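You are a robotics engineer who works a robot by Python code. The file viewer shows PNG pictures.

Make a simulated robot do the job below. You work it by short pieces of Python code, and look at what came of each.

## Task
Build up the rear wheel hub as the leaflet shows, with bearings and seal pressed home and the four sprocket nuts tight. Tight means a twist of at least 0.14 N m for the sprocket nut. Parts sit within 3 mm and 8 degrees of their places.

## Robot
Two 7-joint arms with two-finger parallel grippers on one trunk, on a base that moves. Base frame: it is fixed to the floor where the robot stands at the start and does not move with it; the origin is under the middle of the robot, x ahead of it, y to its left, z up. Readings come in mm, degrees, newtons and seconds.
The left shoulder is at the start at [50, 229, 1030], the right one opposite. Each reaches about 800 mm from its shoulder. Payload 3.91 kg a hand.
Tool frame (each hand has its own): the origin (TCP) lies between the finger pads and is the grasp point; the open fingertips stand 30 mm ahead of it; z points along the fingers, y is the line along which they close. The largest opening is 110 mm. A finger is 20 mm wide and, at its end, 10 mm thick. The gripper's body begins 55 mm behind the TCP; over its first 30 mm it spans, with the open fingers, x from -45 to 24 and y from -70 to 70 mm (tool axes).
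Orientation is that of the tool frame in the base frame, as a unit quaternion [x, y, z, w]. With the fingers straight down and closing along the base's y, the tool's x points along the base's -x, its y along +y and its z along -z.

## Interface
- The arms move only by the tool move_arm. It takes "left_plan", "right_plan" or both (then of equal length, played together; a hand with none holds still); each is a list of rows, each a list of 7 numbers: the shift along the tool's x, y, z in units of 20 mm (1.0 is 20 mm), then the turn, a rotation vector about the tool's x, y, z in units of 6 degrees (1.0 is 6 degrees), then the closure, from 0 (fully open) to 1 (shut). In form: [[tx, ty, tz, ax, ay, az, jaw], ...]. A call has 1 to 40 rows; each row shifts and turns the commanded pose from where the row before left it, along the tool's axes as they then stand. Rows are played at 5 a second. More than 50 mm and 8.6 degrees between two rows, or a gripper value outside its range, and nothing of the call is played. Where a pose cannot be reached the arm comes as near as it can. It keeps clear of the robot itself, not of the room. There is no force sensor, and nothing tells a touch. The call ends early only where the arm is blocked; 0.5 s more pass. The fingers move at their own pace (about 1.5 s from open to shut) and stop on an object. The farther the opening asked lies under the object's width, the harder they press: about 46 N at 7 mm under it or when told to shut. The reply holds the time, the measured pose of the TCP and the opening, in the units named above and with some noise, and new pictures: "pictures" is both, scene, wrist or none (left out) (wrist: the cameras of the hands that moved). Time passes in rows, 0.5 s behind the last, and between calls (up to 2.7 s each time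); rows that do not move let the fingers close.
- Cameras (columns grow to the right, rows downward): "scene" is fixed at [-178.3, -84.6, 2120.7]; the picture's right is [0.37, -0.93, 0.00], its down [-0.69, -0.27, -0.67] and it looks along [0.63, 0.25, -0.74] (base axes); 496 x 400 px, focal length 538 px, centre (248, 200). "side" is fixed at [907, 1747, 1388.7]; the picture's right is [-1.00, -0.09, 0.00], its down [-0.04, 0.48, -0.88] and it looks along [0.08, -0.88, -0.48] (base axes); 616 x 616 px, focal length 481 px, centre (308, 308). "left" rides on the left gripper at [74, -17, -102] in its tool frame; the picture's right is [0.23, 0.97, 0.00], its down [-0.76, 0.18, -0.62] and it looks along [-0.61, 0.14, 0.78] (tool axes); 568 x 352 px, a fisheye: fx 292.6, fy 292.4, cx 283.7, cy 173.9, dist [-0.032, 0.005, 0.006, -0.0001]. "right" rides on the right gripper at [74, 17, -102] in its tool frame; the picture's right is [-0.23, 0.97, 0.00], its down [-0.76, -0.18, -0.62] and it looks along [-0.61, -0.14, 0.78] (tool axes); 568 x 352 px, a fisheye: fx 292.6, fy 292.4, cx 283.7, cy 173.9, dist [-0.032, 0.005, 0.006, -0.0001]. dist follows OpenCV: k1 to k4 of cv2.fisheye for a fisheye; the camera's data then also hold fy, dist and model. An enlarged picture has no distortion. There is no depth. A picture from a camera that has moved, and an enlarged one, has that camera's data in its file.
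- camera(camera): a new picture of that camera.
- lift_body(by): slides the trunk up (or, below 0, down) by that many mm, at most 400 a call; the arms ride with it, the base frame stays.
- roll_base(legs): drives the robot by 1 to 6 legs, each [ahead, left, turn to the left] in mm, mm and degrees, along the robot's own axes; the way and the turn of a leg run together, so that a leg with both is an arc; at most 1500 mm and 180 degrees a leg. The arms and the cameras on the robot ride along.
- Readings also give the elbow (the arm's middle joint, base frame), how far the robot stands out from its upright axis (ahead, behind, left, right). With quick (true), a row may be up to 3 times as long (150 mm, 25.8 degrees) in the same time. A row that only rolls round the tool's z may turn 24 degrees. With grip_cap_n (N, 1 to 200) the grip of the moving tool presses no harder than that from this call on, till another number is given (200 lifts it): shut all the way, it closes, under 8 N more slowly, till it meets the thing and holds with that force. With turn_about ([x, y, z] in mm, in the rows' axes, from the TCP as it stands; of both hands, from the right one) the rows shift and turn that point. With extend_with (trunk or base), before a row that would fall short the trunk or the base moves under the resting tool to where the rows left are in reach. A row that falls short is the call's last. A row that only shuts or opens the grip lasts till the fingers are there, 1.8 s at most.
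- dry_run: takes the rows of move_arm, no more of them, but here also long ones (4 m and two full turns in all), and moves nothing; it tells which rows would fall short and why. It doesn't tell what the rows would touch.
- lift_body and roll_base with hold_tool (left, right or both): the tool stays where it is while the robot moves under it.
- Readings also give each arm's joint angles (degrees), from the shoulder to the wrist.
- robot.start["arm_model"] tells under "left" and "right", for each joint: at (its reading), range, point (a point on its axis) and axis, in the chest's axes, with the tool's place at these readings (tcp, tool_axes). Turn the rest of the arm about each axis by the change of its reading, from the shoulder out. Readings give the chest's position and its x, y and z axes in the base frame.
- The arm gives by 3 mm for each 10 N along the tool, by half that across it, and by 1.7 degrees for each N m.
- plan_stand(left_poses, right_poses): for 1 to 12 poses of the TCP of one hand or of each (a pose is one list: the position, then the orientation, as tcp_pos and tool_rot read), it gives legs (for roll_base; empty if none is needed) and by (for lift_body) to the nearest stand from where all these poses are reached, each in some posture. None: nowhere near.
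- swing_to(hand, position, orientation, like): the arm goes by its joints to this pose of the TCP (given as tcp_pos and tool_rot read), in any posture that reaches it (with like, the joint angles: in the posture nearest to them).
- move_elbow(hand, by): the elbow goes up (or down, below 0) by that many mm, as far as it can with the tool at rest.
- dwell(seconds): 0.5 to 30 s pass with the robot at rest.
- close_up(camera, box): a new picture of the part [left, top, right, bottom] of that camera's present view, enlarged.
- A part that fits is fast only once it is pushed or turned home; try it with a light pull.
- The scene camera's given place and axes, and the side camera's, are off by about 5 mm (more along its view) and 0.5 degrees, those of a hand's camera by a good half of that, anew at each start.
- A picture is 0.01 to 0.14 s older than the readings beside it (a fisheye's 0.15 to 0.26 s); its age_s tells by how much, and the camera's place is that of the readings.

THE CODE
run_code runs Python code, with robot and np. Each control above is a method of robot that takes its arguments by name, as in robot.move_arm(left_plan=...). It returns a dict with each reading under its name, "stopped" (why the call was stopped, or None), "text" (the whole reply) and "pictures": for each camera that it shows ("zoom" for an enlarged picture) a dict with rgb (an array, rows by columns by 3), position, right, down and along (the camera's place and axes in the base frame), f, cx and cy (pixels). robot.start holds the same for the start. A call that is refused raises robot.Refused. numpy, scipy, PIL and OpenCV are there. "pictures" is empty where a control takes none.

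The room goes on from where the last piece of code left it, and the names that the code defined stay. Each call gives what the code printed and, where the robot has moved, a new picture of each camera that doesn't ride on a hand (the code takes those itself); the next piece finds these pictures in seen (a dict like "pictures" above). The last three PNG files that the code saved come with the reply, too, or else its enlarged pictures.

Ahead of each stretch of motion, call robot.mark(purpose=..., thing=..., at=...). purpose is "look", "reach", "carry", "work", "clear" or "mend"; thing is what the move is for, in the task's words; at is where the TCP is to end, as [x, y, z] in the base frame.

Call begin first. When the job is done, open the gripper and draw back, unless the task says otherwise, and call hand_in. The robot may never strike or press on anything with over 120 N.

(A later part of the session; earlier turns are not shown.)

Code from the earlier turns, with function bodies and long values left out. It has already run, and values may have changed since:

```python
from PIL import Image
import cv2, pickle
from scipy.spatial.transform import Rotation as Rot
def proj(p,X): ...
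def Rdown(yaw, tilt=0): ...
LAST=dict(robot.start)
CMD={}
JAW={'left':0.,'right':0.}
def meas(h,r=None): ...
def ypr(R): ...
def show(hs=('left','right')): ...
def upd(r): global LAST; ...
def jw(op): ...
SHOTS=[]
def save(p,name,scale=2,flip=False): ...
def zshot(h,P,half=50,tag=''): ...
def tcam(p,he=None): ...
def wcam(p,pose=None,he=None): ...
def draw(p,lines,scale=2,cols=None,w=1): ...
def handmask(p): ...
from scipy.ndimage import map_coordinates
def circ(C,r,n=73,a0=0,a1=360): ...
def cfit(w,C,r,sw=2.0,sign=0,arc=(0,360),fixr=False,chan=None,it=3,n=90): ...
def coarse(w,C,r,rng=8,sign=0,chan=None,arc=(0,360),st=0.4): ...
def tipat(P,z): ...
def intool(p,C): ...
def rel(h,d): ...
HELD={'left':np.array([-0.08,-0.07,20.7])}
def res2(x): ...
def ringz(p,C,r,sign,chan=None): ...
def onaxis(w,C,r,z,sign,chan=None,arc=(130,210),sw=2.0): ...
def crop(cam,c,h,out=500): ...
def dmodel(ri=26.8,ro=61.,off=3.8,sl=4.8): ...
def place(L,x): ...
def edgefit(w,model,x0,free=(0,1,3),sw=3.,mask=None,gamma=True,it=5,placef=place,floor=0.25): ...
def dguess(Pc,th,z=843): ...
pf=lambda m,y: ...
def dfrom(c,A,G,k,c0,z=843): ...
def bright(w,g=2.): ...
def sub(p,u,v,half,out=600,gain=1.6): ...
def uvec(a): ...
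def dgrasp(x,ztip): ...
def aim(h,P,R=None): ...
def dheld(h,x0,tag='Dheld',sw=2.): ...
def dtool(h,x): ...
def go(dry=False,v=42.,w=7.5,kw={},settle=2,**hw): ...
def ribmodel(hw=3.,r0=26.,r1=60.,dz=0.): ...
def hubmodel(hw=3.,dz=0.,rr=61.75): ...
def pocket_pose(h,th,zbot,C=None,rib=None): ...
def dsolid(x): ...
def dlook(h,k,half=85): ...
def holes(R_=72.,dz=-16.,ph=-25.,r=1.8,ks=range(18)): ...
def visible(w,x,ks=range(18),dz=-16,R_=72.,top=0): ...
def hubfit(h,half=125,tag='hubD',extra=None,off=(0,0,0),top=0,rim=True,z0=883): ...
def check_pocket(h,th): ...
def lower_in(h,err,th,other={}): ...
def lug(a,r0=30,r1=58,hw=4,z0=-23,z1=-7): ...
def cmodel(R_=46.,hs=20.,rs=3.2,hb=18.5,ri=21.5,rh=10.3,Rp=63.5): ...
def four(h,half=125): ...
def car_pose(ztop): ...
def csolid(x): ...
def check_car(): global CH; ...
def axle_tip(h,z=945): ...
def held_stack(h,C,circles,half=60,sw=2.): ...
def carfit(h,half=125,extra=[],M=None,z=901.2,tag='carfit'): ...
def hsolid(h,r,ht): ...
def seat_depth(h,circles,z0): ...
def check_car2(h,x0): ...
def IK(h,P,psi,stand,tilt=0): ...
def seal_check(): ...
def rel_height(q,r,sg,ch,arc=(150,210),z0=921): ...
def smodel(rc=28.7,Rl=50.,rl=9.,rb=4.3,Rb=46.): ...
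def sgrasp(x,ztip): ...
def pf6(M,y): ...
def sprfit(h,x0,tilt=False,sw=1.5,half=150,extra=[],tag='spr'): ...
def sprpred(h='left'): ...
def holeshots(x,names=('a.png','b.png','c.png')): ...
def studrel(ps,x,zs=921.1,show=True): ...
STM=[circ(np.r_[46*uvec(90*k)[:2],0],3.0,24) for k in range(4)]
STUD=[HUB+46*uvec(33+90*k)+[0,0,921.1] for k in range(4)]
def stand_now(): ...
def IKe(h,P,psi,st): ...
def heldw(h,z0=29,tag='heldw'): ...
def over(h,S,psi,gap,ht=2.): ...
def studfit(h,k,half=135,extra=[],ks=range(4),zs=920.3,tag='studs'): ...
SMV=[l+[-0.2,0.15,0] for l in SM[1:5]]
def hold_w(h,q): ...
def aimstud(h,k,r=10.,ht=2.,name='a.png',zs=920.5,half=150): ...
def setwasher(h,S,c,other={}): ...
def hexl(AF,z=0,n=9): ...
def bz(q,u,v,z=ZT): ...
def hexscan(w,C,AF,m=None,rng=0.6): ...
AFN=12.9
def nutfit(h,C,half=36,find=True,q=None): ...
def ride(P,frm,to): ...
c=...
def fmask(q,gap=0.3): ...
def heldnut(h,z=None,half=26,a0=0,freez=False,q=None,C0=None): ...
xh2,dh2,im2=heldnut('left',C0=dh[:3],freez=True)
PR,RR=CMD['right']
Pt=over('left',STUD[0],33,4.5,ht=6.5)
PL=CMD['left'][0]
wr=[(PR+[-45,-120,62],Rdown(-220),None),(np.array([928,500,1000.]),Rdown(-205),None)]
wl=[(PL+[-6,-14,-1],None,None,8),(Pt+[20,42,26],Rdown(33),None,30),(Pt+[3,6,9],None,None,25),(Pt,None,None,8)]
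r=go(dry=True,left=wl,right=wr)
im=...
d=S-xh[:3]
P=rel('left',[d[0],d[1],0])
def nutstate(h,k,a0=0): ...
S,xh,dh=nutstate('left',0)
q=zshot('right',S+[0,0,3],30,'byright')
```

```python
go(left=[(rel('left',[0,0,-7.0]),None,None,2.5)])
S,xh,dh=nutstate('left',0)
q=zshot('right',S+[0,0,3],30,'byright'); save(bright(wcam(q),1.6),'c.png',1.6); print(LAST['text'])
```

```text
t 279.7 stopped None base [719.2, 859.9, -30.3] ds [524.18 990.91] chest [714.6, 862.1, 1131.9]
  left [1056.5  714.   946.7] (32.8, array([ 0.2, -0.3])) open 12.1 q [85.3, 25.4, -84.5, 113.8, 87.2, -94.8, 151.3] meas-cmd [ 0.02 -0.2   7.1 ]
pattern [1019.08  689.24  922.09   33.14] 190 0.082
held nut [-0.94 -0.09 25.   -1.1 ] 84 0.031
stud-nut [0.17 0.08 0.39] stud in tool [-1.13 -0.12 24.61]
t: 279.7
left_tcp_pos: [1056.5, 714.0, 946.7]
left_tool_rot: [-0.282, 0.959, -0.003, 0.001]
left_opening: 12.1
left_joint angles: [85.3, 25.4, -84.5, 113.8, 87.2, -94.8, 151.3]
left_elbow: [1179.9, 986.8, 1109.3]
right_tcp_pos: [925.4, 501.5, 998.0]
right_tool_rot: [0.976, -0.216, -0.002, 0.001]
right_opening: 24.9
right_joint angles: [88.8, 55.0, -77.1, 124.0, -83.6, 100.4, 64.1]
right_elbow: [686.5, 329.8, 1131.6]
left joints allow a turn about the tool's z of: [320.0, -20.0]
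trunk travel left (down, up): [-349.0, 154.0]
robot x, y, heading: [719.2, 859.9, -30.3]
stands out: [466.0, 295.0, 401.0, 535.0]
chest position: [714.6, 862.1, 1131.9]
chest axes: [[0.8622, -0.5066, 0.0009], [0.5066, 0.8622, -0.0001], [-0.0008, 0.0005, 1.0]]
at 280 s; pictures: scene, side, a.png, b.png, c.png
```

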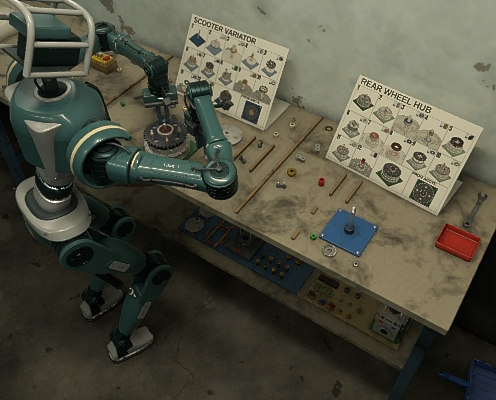

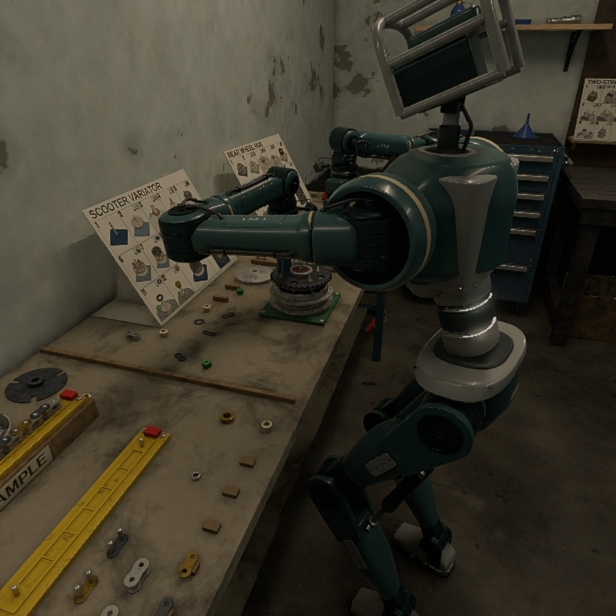

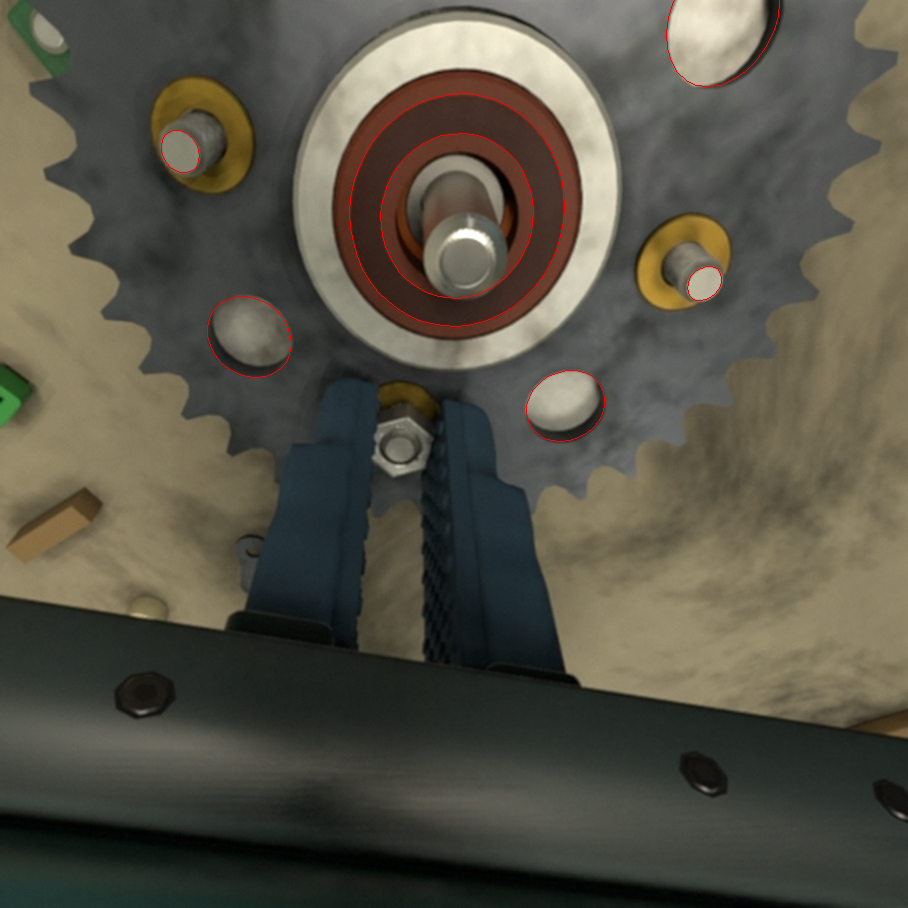

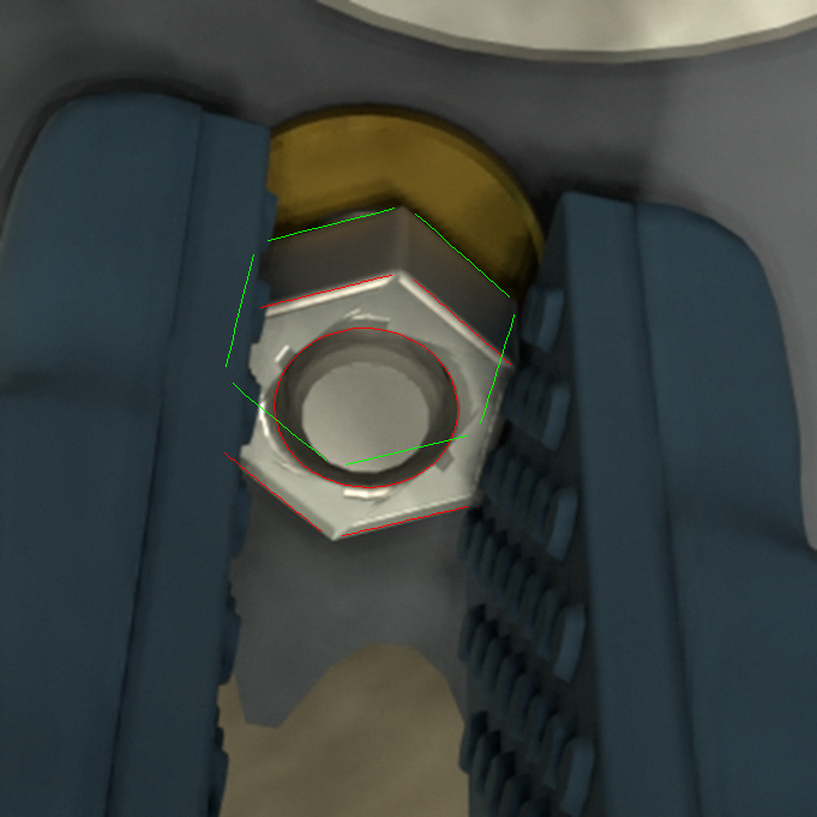

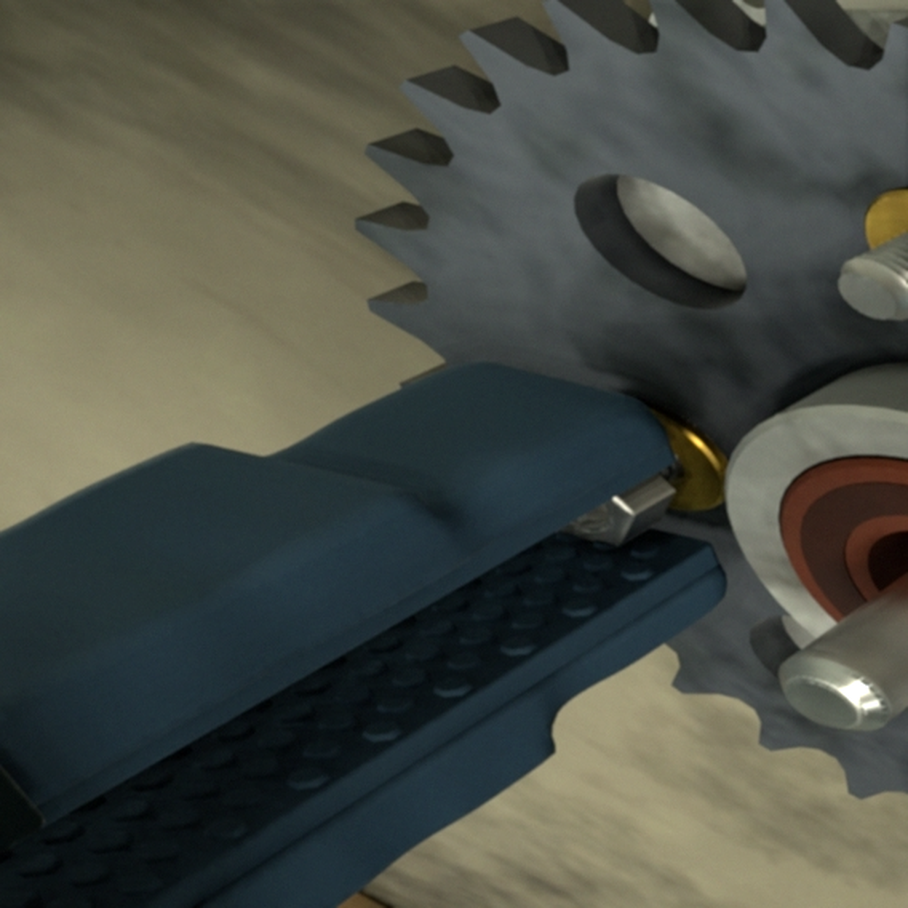

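```python
def spinrows(deg,jaw,vmax=21.):
    n=max(1,int(np.ceil(abs(deg)/vmax+1.2)))
    wts=np.ones(n)
    if n>=4: wts[0]=wts[-1]=0.4
    st=deg*wts/wts.sum()
    return [[0,0,0,0,0,float(s/6),float(jaw)] for s in st]
def rawplay(h,rows,about=None,dry=False,**k):
    if about is not None: k['turn_about']=[float(v) for v in about]
    if dry: print(robot.dry_run(**{h+'_plan':rows},**k)['text']); return
    r=upd(robot.move_arm(**{h+'_plan':rows},**k)); P,R=CMD[h]; a=np.zeros(3) if about is None else np.array(about,float)
    for row in rows:
        C=P+R@a+R@(np.array(row[:3])*20); R=R@Rot.from_rotvec(np.radians(np.array(row[3:6])*6)).as_matrix(); P=C-R@a
    CMD[h]=(P,R); JAW[h]=rows[-1][6]
    if r['stopped']: print('STOPPED',r['text'])
    show((h,)); print('  yaw lag',round((ypr(meas(h)[1])[0]-ypr(R)[0]+180)%360-180,2)); return r
robot.mark(purpose='work',thing='sprocket nut',at=list(map(float,tipat(STUD[0],911))))
rows=spinrows(180,1.0)+[[0,0,0,0,0,0,1.0]]
try:
    rawplay('left',rows,about=[-1.05,-0.1,25])
except robot.Refused as e:
    print('refused',e)
else:
    S,xh,dh=nutstate('left',0)
    q=zshot('right',S+[0,0,3],30,'byright'); save(bright(wcam(q),1.6),'c.png',1.6)
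```

```text
t 282.1 stopped None base [719.2, 859.9, -30.3] ds [524.18 990.91] chest [714.3, 861.7, 1132.3]
  left [1055.5  715.3  944.4] (-146.9, array([-0.3, -0.3])) open 12.1 q [86.2, 25.7, -86.0, 113.6, 88.0, -93.1, -28.6] meas-cmd [-2.85  0.13  4.8 ]
  yaw lag 0.1
pattern [1027.57  695.2   931.36   33.59] 38 0.12
held nut [-0.78  0.25 25.    8.07] 83 0.089
stud-nut [11.02  6.12 11.95] stud in tool [11.71  1.18 12.97]
at 282 s; pictures: scene, side, a.png, b.png, c.png
```

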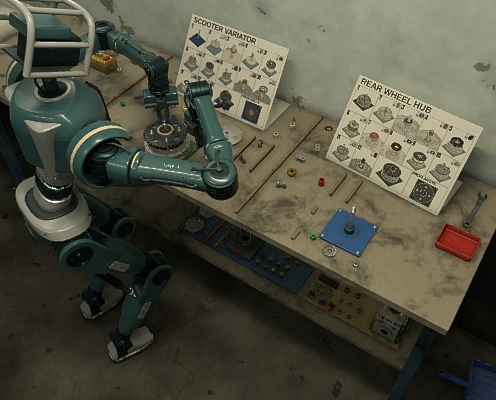

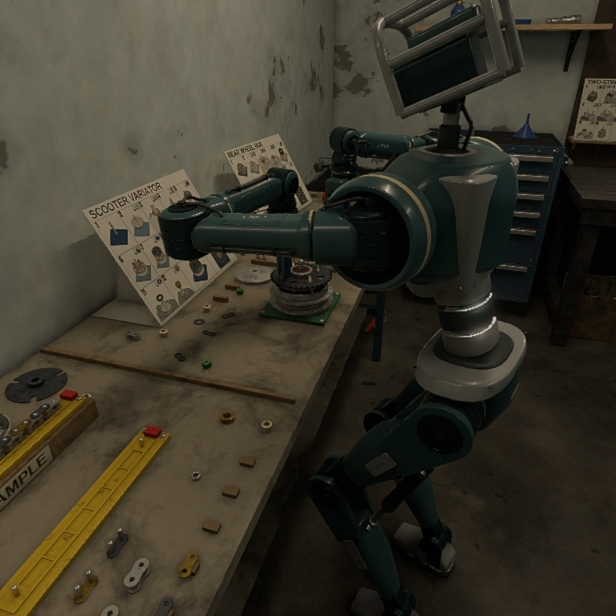

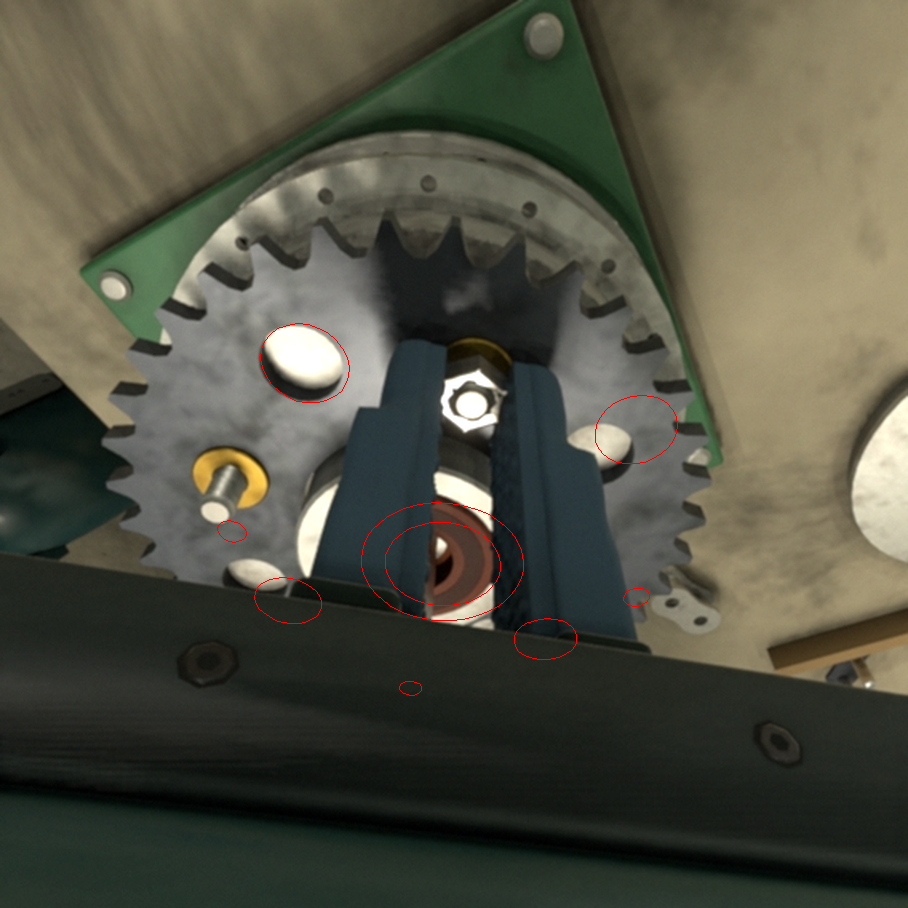

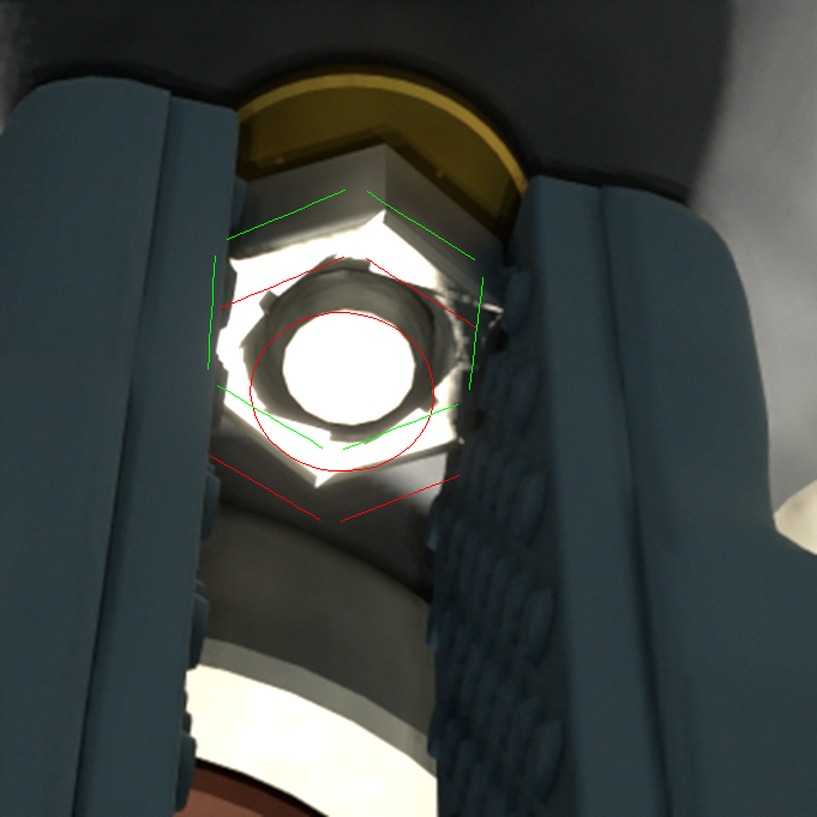

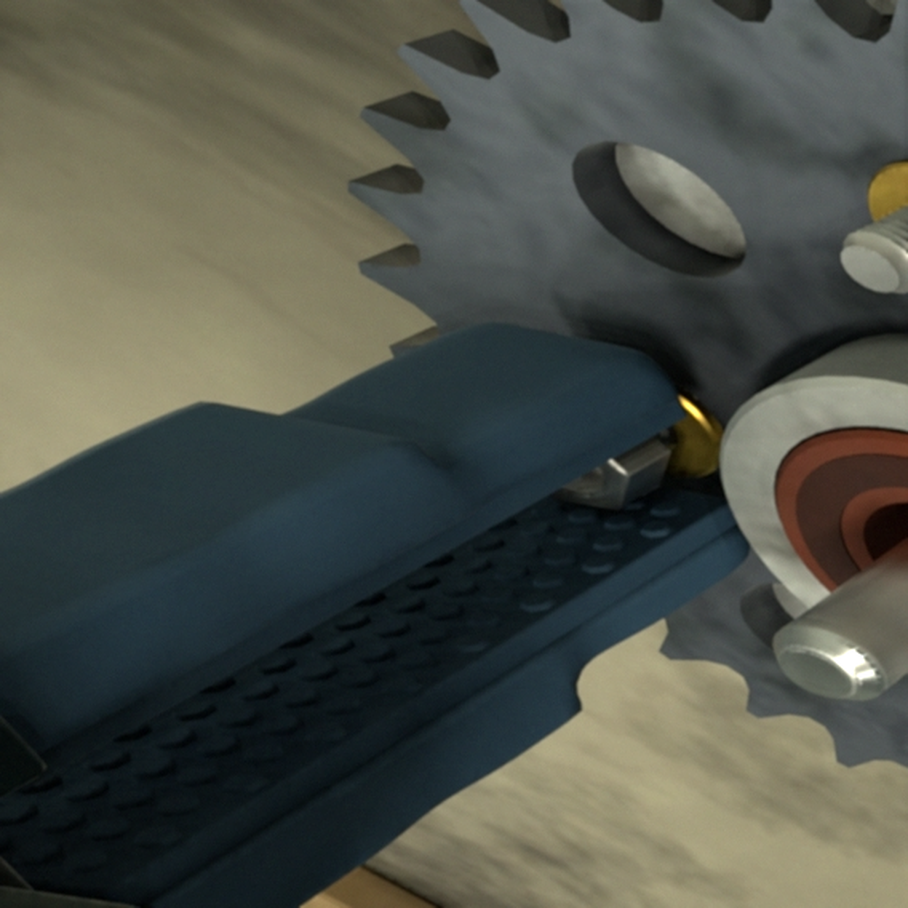

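```python
def nutstud(h,C0,a0=0,q=None,half=26,rng=1.2,quiet=False):
    """nut top and stud top in the tool frame; the stud is taken as coaxial with the nut, which gives its height over the nut"""
    P,R=meas(h) if q is None else q['tcp']; C=P+R@np.array(C0,float); q=q or zshot(h,C,half,'nutstud'); w=wcam(q); m=fmask(q)
    C=np.r_[coarse(w,C,3.0,4,-1,None,(0,360))[:2],C[2]] if rng>1 else C
    cs,rs,es=cfit(w,C,3.0,sw=0.6,sign=-1)
    o=w['position']; psi=ypr(R)[0]; best=None
    g=cv2.GaussianBlur(np.log(w['rgb'].mean(2)+8).astype(np.float32),(0,0),1.5); gy,gx=np.gradient(g)
    u=(o-cs)*[1,1,0]; u/=np.linalg.norm(u)
    for t in np.arange(-0.6,4.2,0.15):
        for a in np.arange(-30,30,2.):
            s=0
            for L in place(hexl(AFN,n=12),np.r_[cs+u*t,psi+90+a]):
                uv=proj(w,L); tt=uv[-1]-uv[0]; tt/=np.linalg.norm(tt); v=np.abs(map_coordinates(gx,[uv[:,1],uv[:,0]],order=1)*tt[1]-map_coordinates(gy,[uv[:,1],uv[:,0]],order=1)*tt[0])
                s+=np.sqrt(v*(m[np.clip(uv[:,1],0,m.shape[0]-1).astype(int),np.clip(uv[:,0],0,m.shape[1]-1).astype(int)]==0)).sum()
            if best is None or s>best[0]: best=(s,t,a)
    x,n,e=edgefit(w,hexl(AFN,n=20),np.r_[cs+u*best[1],psi+90+best[2]],free=(0,1,3),sw=0.35,mask=m,floor=0.1)
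    slope=np.linalg.norm((o-cs)[:2])/(o[2]-cs[2]); hgt=((x[:3]-cs)@u)/slope
    d=np.r_[R.T@(x[:3]-P),(x[3]-psi-90+30)%60-30]
    if not quiet: print('nut in tool',d,n,e,'| stud top r',round(rs,3),'over nut',round(hgt,2),'side',round(float(np.cross(u,x[:3]-cs)[2]),2),'| nut angle',round(x[3]%60,1))
    return d,hgt,draw(bright(w,1.3),place(hexl(AFN),x)+[circ(cs,rs)],1.2)
olds=[s for s in SHOTS if s['tag']=='heldnut'][-3:]
ims=[]
for s_,C0 in zip(olds,([-1,0,25],[-1,0,25],[1,0,25])):
    d_,hg,im=nutstud('left',C0,q=s_); ims.append(im)
save(np.hstack(ims),'a.png',0.8)
```

```text
nut in tool [-0.96 -0.   25.   -0.41] 52 0.038 | stud top r 2.965 over nut -0.73 side -0.06 | nut angle 2.4
nut in tool [-0.95 -0.05 25.   -1.27] 53 0.034 | stud top r 2.981 over nut 0.75 side -0.07 | nut angle 1.5
nut in tool [ 1.7   0.08 25.    1.67] 54 0.057 | stud top r 3.045 over nut 1.81 side -0.05 | nut angle 4.8
at 282 s; pictures: a.png
```

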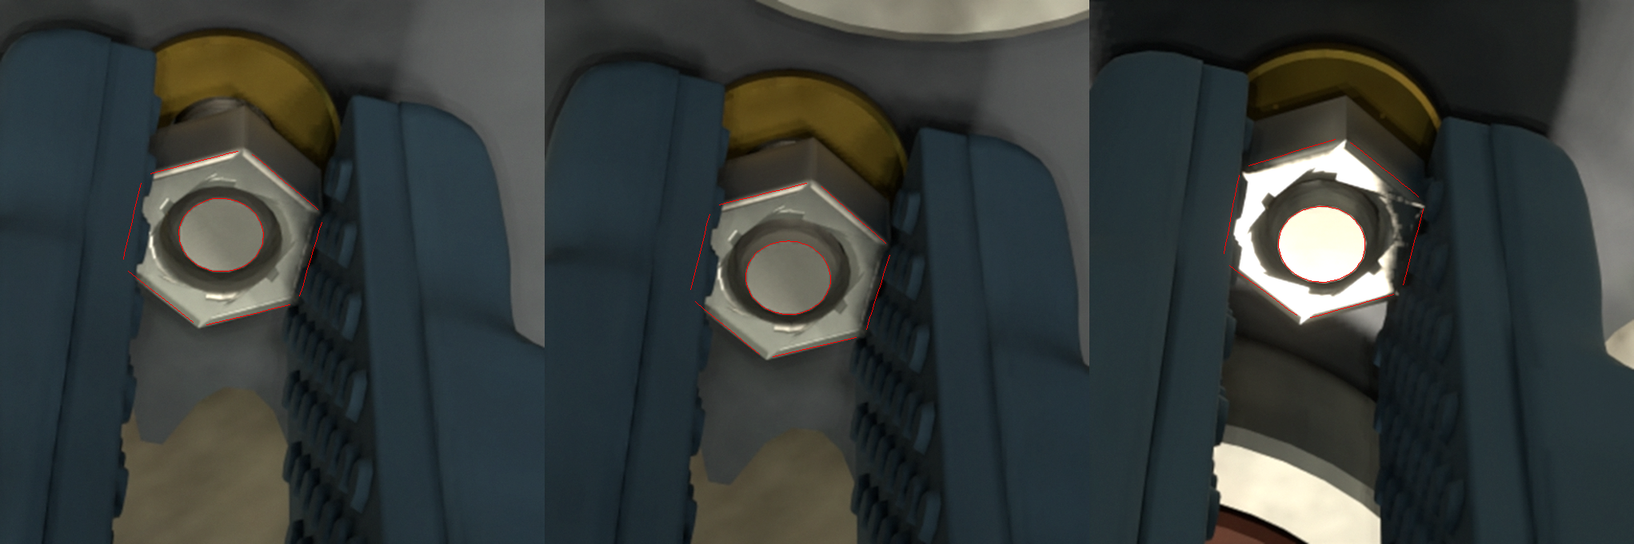

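```python
br=[s for s in SHOTS if s['tag']=='byright']
pose0=br[0]['tcp']; Sx=np.array([1057.3,714.9,921.1])
def rewarp(q,ref):
    """resample picture q into the view of ref (same camera place)"""
    a,b=tcam(q),tcam(ref); H_,W_=ref['rgb'].shape[:2]; u,v=np.meshgrid(np.arange(W_),np.arange(H_))
    D=b['along']+((u-b['cx'])/b['f'])[...,None]*b['right']+((v-b['cy'])/b['f'])[...,None]*b['down']
    uv=proj(a,a['position']+100*D.reshape(-1,3)).reshape(H_,W_,2).astype(np.float32)
    return cv2.remap(q['rgb'],uv[...,0],uv[...,1],cv2.INTER_CUBIC)
T=[]
for q in br[1:]:
    im=rewarp(q,br[1]); im=np.clip(im[220:380,320:480].astype(float)*2.0,0,255).astype(np.uint8); im=np.array(Image.fromarray(im).resize((640,640),Image.BICUBIC)); 
    im[::80,:]=im[::80,:]//2+np.array([100,0,0],np.uint8); im[:,::80]=im[:,::80]//2+np.array([100,0,0],np.uint8); T.append(im)
save(np.hstack(T),'a.png',1)
w=wcam(br[1]); print(proj(w,np.array([Sx,Sx-[0,0,1],Sx+uvec(123)]))*4)
```

```text
[[1357.43 1230.14]
 [1375.31 1220.29]
 [1364.83 1245.63]]
at 282 s; pictures: a.png
```

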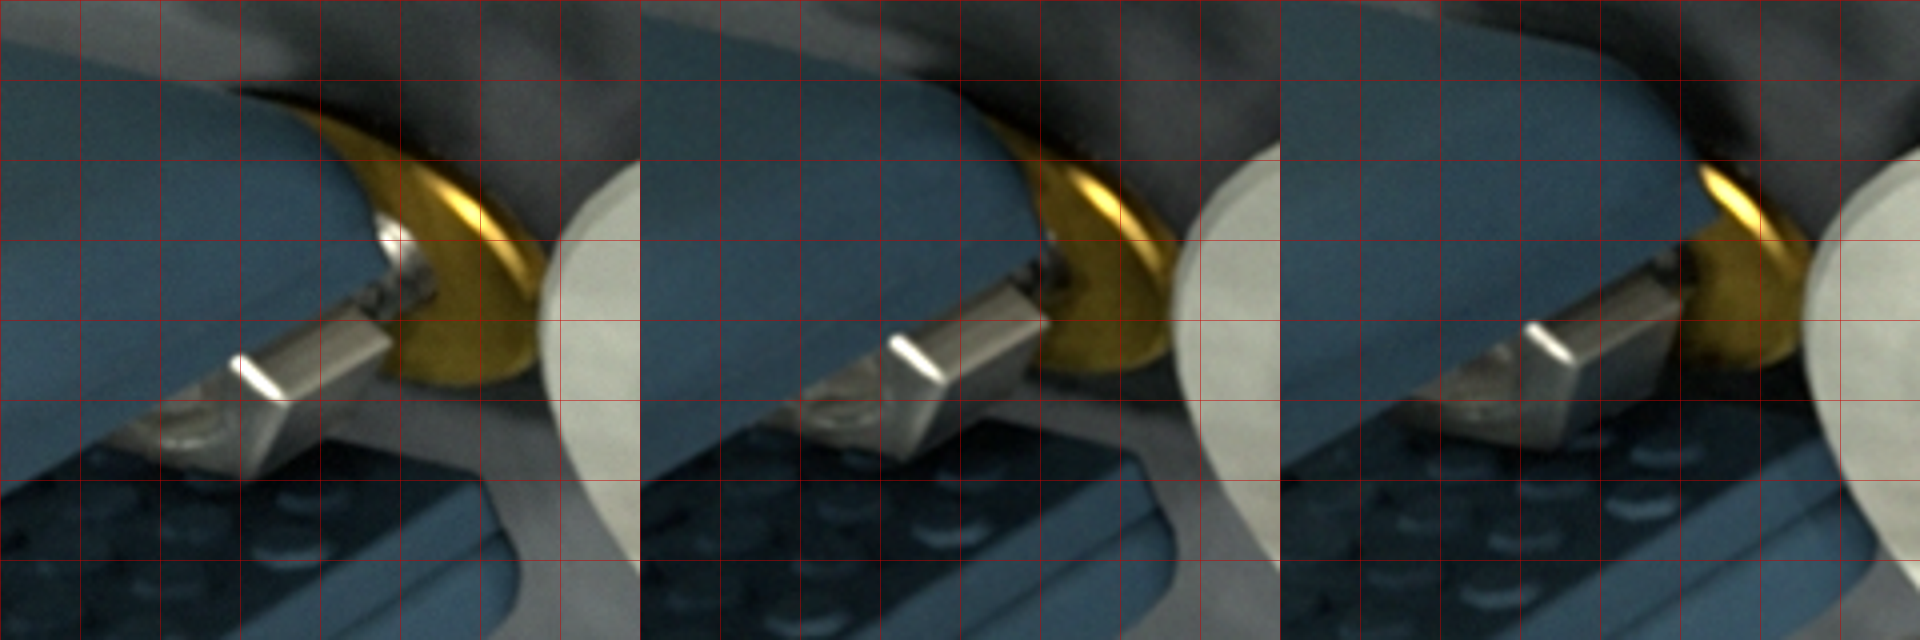

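```python
E=6.5; JO=jw(17.4)
rows=[[0,0,-1.3/20,0,0,0,1.0],[0,0,0,0,0,0,JO],[2.7/20,0,0,0,0,0,JO],[2.75/20,-0.1/20,0,0,0,0,JO]]
rows+=spinrows(-57,JO)+[[0,0,0,0,0,0,JO]]*2
rawplay('left',rows,about=[-E,0,25],grip_cap_n=200)
d_,hg,im=nutstud('left',[-E,0,22],a0=0); save(im,'b.png',1.2)
def studfit2(h,k,Stool,half=140,name='a.png'):
    """stud k's top in the tool frame from the whole pattern, started from a guess"""
    P,R=meas(h); S0=P+R@np.array(Stool,float); C0=S0-46*uvec(33.05+90*k)
    p=zshot(h,(S0*2+C0)/3-[0,0,10],half,'studs'); w=wcam(p); m=cv2.dilate(handmask(dict(p,opening=p['opening']+5)),np.ones((3,3),np.uint8))
    o=w['position']
    for L in [np.vstack([circ(np.r_[C0[:2],S0[2]+24],7),circ(np.r_[C0[:2],S0[2]],7)])]: cv2.fillConvexPoly(m,cv2.convexHull(np.clip(proj(w,L),-2e4,2e4).astype(np.int32)),1)
    mb=m.copy(); cv2.fillConvexPoly(mb,cv2.convexHull(proj(w,np.vstack([circ(C0-[0,0,1.4],29),circ(C0-[0,0,14],29)])).astype(np.int32)),1)
    def vis(l):
        uv=proj(w,place([l],np.r_[C0,33.05])[0]); ok=(uv[:,0]>3)&(uv[:,0]<m.shape[1]-4)&(uv[:,1]>3)&(uv[:,1]<m.shape[0]-4)
        return ok.mean()>0.4 and (mb[uv[ok,1].astype(int),uv[ok,0].astype(int)]==0).mean()>0.4
    M=[l for l in [STM[i] for i in range(4) if i!=k]+[l+[0,0,-14.4] for l in SMV] if vis(l)]+[STM[k]]
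    if not RED_ON: M+=[circ([0,0,0.1],r,50) for r in(12.9,18.15)]
    x,n,e=edgefit(w,M,np.r_[C0,33.05],free=(0,1,2,3),sw=1.3,mask=m,floor=0.2)
    S=x[:3]+46*uvec(x[3]+90*k); st=R.T@(S-P); print('pattern',x,n,e,'stud in tool',st)
    if name: save(draw(bright(w,1.3),place(M,x),1.6),name,1)
    return st,x
RED_ON=False
st,xp=studfit2('left',0,[d_[0]+1,d_[1],20.2])
```

```text
Traceback (most recent call last):
  File "code146", line 4, in <module>
    rawplay('left',rows,about=[-E,0,25],grip_cap_n=200)
    ~~~~~~~^^^^^^^^^^^^^^^^^^^^^^^^^^^^^^^^^^^^^^^^^^^^
  File "code143", line 10, in rawplay
    r=upd(robot.move_arm(**{h+'_plan':rows},**k)); P,R=CMD[h]; a=np.zeros(3) if about is None else np.array(about,float)
          ~~~~~~~~~~~~~~^^^^^^^^^^^^^^^^^^^^^^^^
Refused: row 6 steps farther than a row can; nothing moved
at 282 s; pictures: scene, side
```

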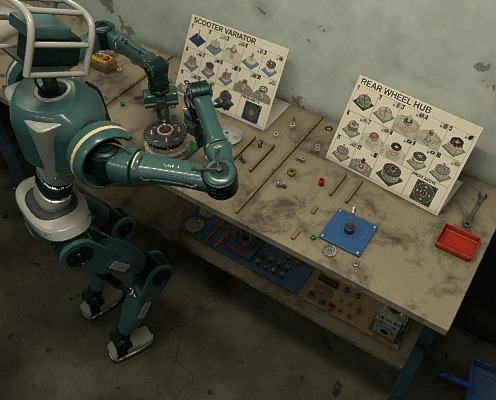

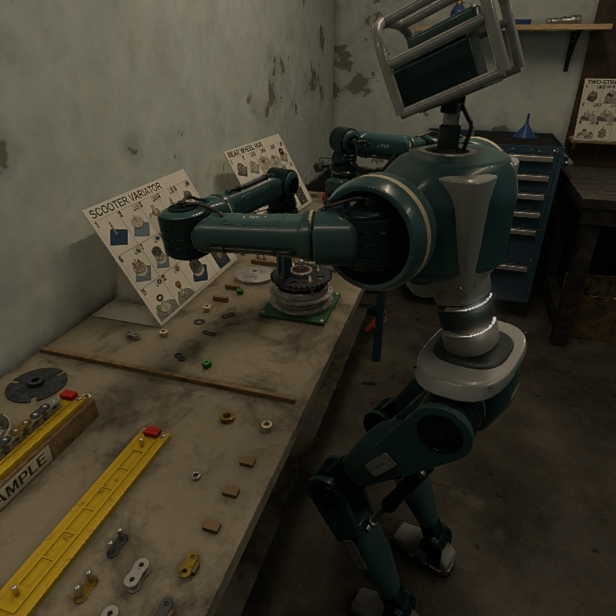

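```python
for rows,about in(([[0,0,0,0,0,20/6,1.0]],[-6.5,0,25]),([[0,0,0,0,0,8.4/6,1.0]]*2,[-6.5,0,25])):
    try: print(robot.dry_run(left_plan=rows,turn_about=about)['text'])
    except robot.Refused as e: print('refused',e)
    except Exception as e: print('err',e)
```

```text
every row is in reach
every row is in reach
at 282 s; pictures: scene, side
```

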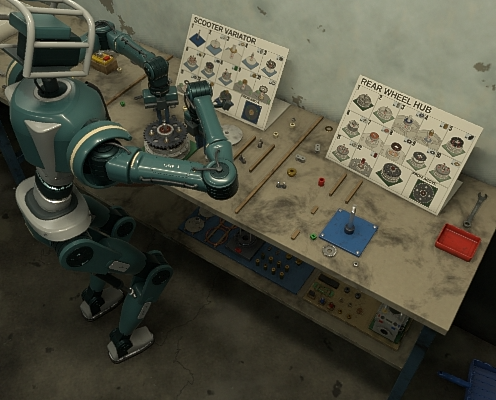

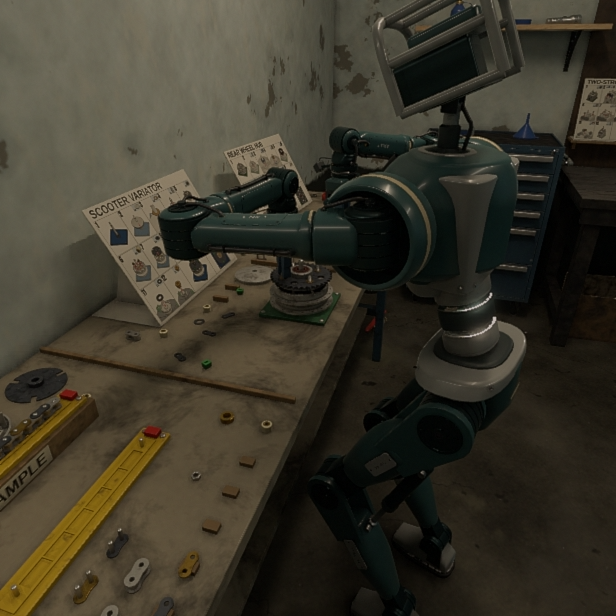

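```python
E=6.5; JO=jw(17.4)
rows=[[0,0,-1.3/20,0,0,0,1.0],[0,0,0,0,0,0,JO],[2.7/20,0,0,0,0,0,JO],[2.75/20,-0.1/20,0,0,0,0,JO]]
rows+=spinrows(-57,JO)+[[0,0,0,0,0,0,JO]]*2
rawplay('left',rows,about=[-E,0,25],grip_cap_n=200,quick=True)
d_,hg,im=nutstud('left',[-E,0,22],a0=0); save(im,'b.png',1.2)
def studfit2(h,k,Stool,half=140,name='a.png'):
    """stud k's top in the tool frame from the whole pattern, started from a guess"""
    P,R=meas(h); S0=P+R@np.array(Stool,float); C0=S0-46*uvec(33.05+90*k)
    p=zshot(h,(S0*2+C0)/3-[0,0,10],half,'studs'); w=wcam(p); m=cv2.dilate(handmask(dict(p,opening=p['opening']+5)),np.ones((3,3),np.uint8))
    o=w['position']
    for L in [np.vstack([circ(np.r_[C0[:2],S0[2]+24],7),circ(np.r_[C0[:2],S0[2]],7)])]: cv2.fillConvexPoly(m,cv2.convexHull(np.clip(proj(w,L),-2e4,2e4).astype(np.int32)),1)
    mb=m.copy(); cv2.fillConvexPoly(mb,cv2.convexHull(proj(w,np.vstack([circ(C0-[0,0,1.4],29),circ(C0-[0,0,14],29)])).astype(np.int32)),1)
    def vis(l):
        uv=proj(w,place([l],np.r_[C0,33.05])[0]); ok=(uv[:,0]>3)&(uv[:,0]<m.shape[1]-4)&(uv[:,1]>3)&(uv[:,1]<m.shape[0]-4)
        return ok.mean()>0.4 and (mb[uv[ok,1].astype(int),uv[ok,0].astype(int)]==0).mean()>0.4
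    M=[l for l in [STM[i] for i in range(4) if i!=k]+[l+[0,0,-14.4] for l in SMV] if vis(l)]+[STM[k]]
    if not RED_ON: M+=[circ([0,0,0.1],r,50) for r in(12.9,18.15)]
    x,n,e=edgefit(w,M,np.r_[C0,33.05],free=(0,1,2,3),sw=1.3,mask=m,floor=0.2)
    S=x[:3]+46*uvec(x[3]+90*k); st=R.T@(S-P); print('pattern',x,n,e,'stud in tool',st)
    if name: save(draw(bright(w,1.3),place(M,x),1.6),name,1)
    return st,x
RED_ON=False
st,xp=studfit2('left',0,[d_[0],d_[1],20.2])
```

```text
t 284.1 stopped None base [719.2, 859.8, -30.3] ds [524.2  990.82] chest [714.7, 861.8, 1134.2]
  left [1056.5  722.3  941.6] (-89.8, array([0.2, 0.1])) open 17.3 q [85.1, 26.9, -85.4, 115.2, 86.9, -94.0, 28.6] meas-cmd [-0.91  1.12  0.7 ]
  yaw lag 0.2
nut in tool [-7.64 -0.24 22.    3.56] 91 0.055 | stud top r 3.026 over nut 1.41 side -0.13 | nut angle 3.8
pattern [1017.43  690.52  921.8    32.51] 128 0.082 stud in tool [-7.08 -0.39 19.79]
at 284 s; pictures: scene, side, b.png, a.png
```

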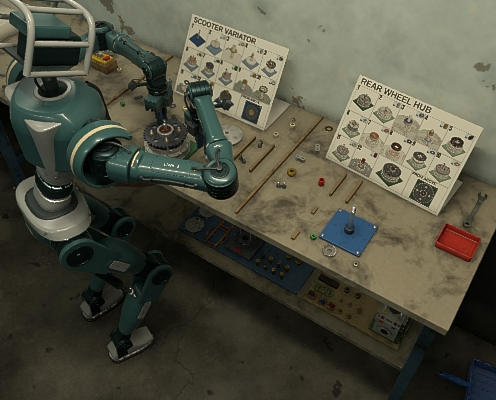

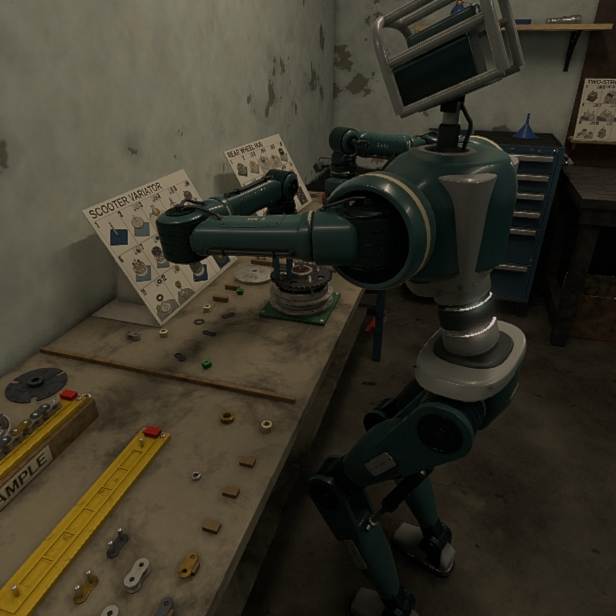

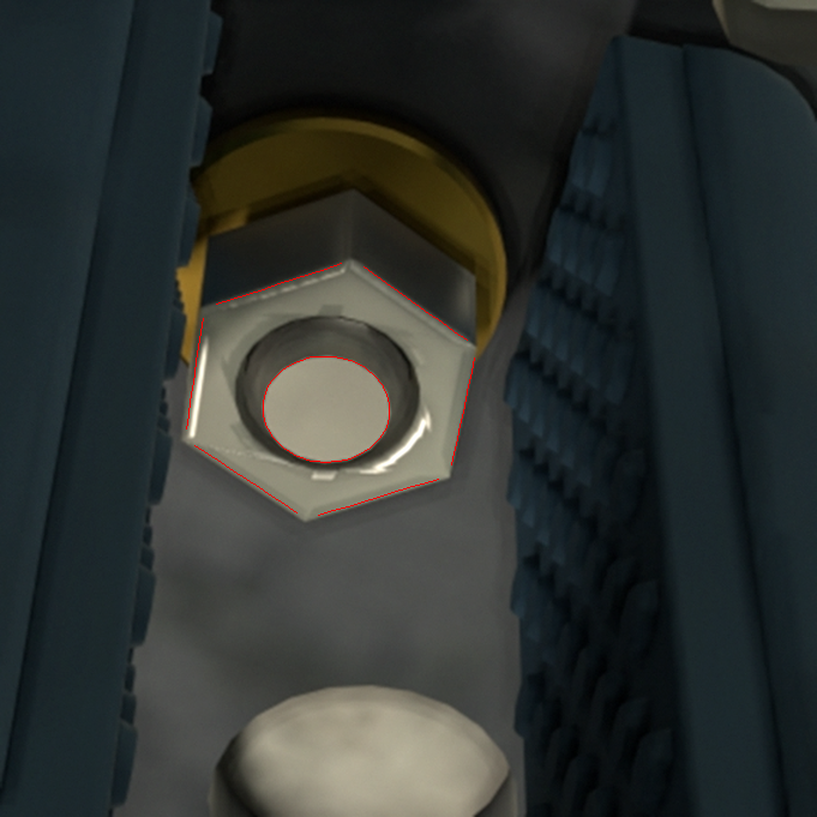

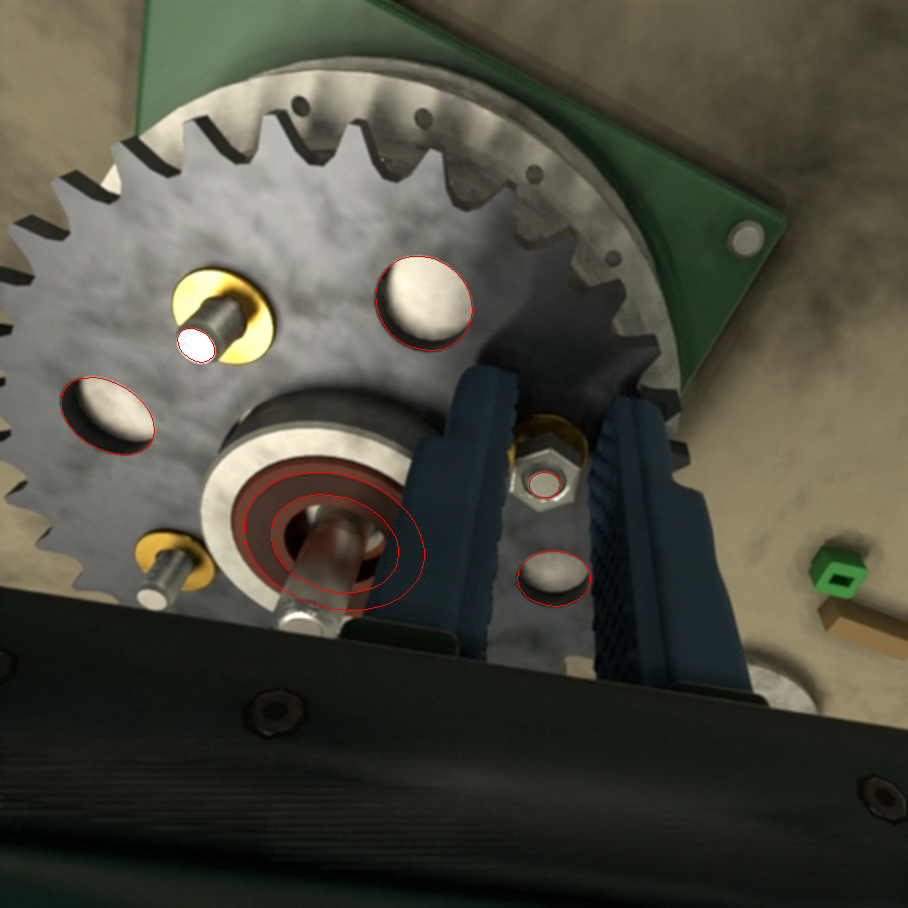

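```python
E=6.8; JC=jw(7.5)
Z_=lambda j:[0,0,0,0,0,0,float(j)]
rows=[[-0.3/20,-0.35/20,0,0,0,-3/6,JO],Z_(JC)]+spinrows(120,JC)+[Z_(JC)]*2
rawplay('left',rows,about=[-E,0,25],quick=True); TURN={0:177+120}
d_,hg,im=nutstud('left',[-E,0,21.6]); save(im,'b.png',1.2)
q=zshot('right',Sx,30,'byright'); save(bright(wcam(q),1.6),'c.png',1.6)
q=zshot('left',Sx,100,'wide'); save(bright(wcam(q),1.4),'a.png',1.5)
```

```text
t 286.6 stopped None base [719.2, 859.9, -30.3] ds [524.18 990.91] chest [715.9, 861.0, 1131.9]
  left [1064.8  711.7  941.8] (153.1, array([0.1, 0.2])) open 12.2 q [86.9, 25.4, -86.9, 112.0, 88.2, -92.9, -90.0] meas-cmd [1.68 0.7  0.9 ]
  yaw lag 0.1
nut in tool [-5.7   2.43 21.59 -1.37] 43 0.081 | stud top r 2.8 over nut 5.29 side 0.14 | nut angle 1.7
at 287 s; pictures: scene, side, b.png, c.png, a.png
```

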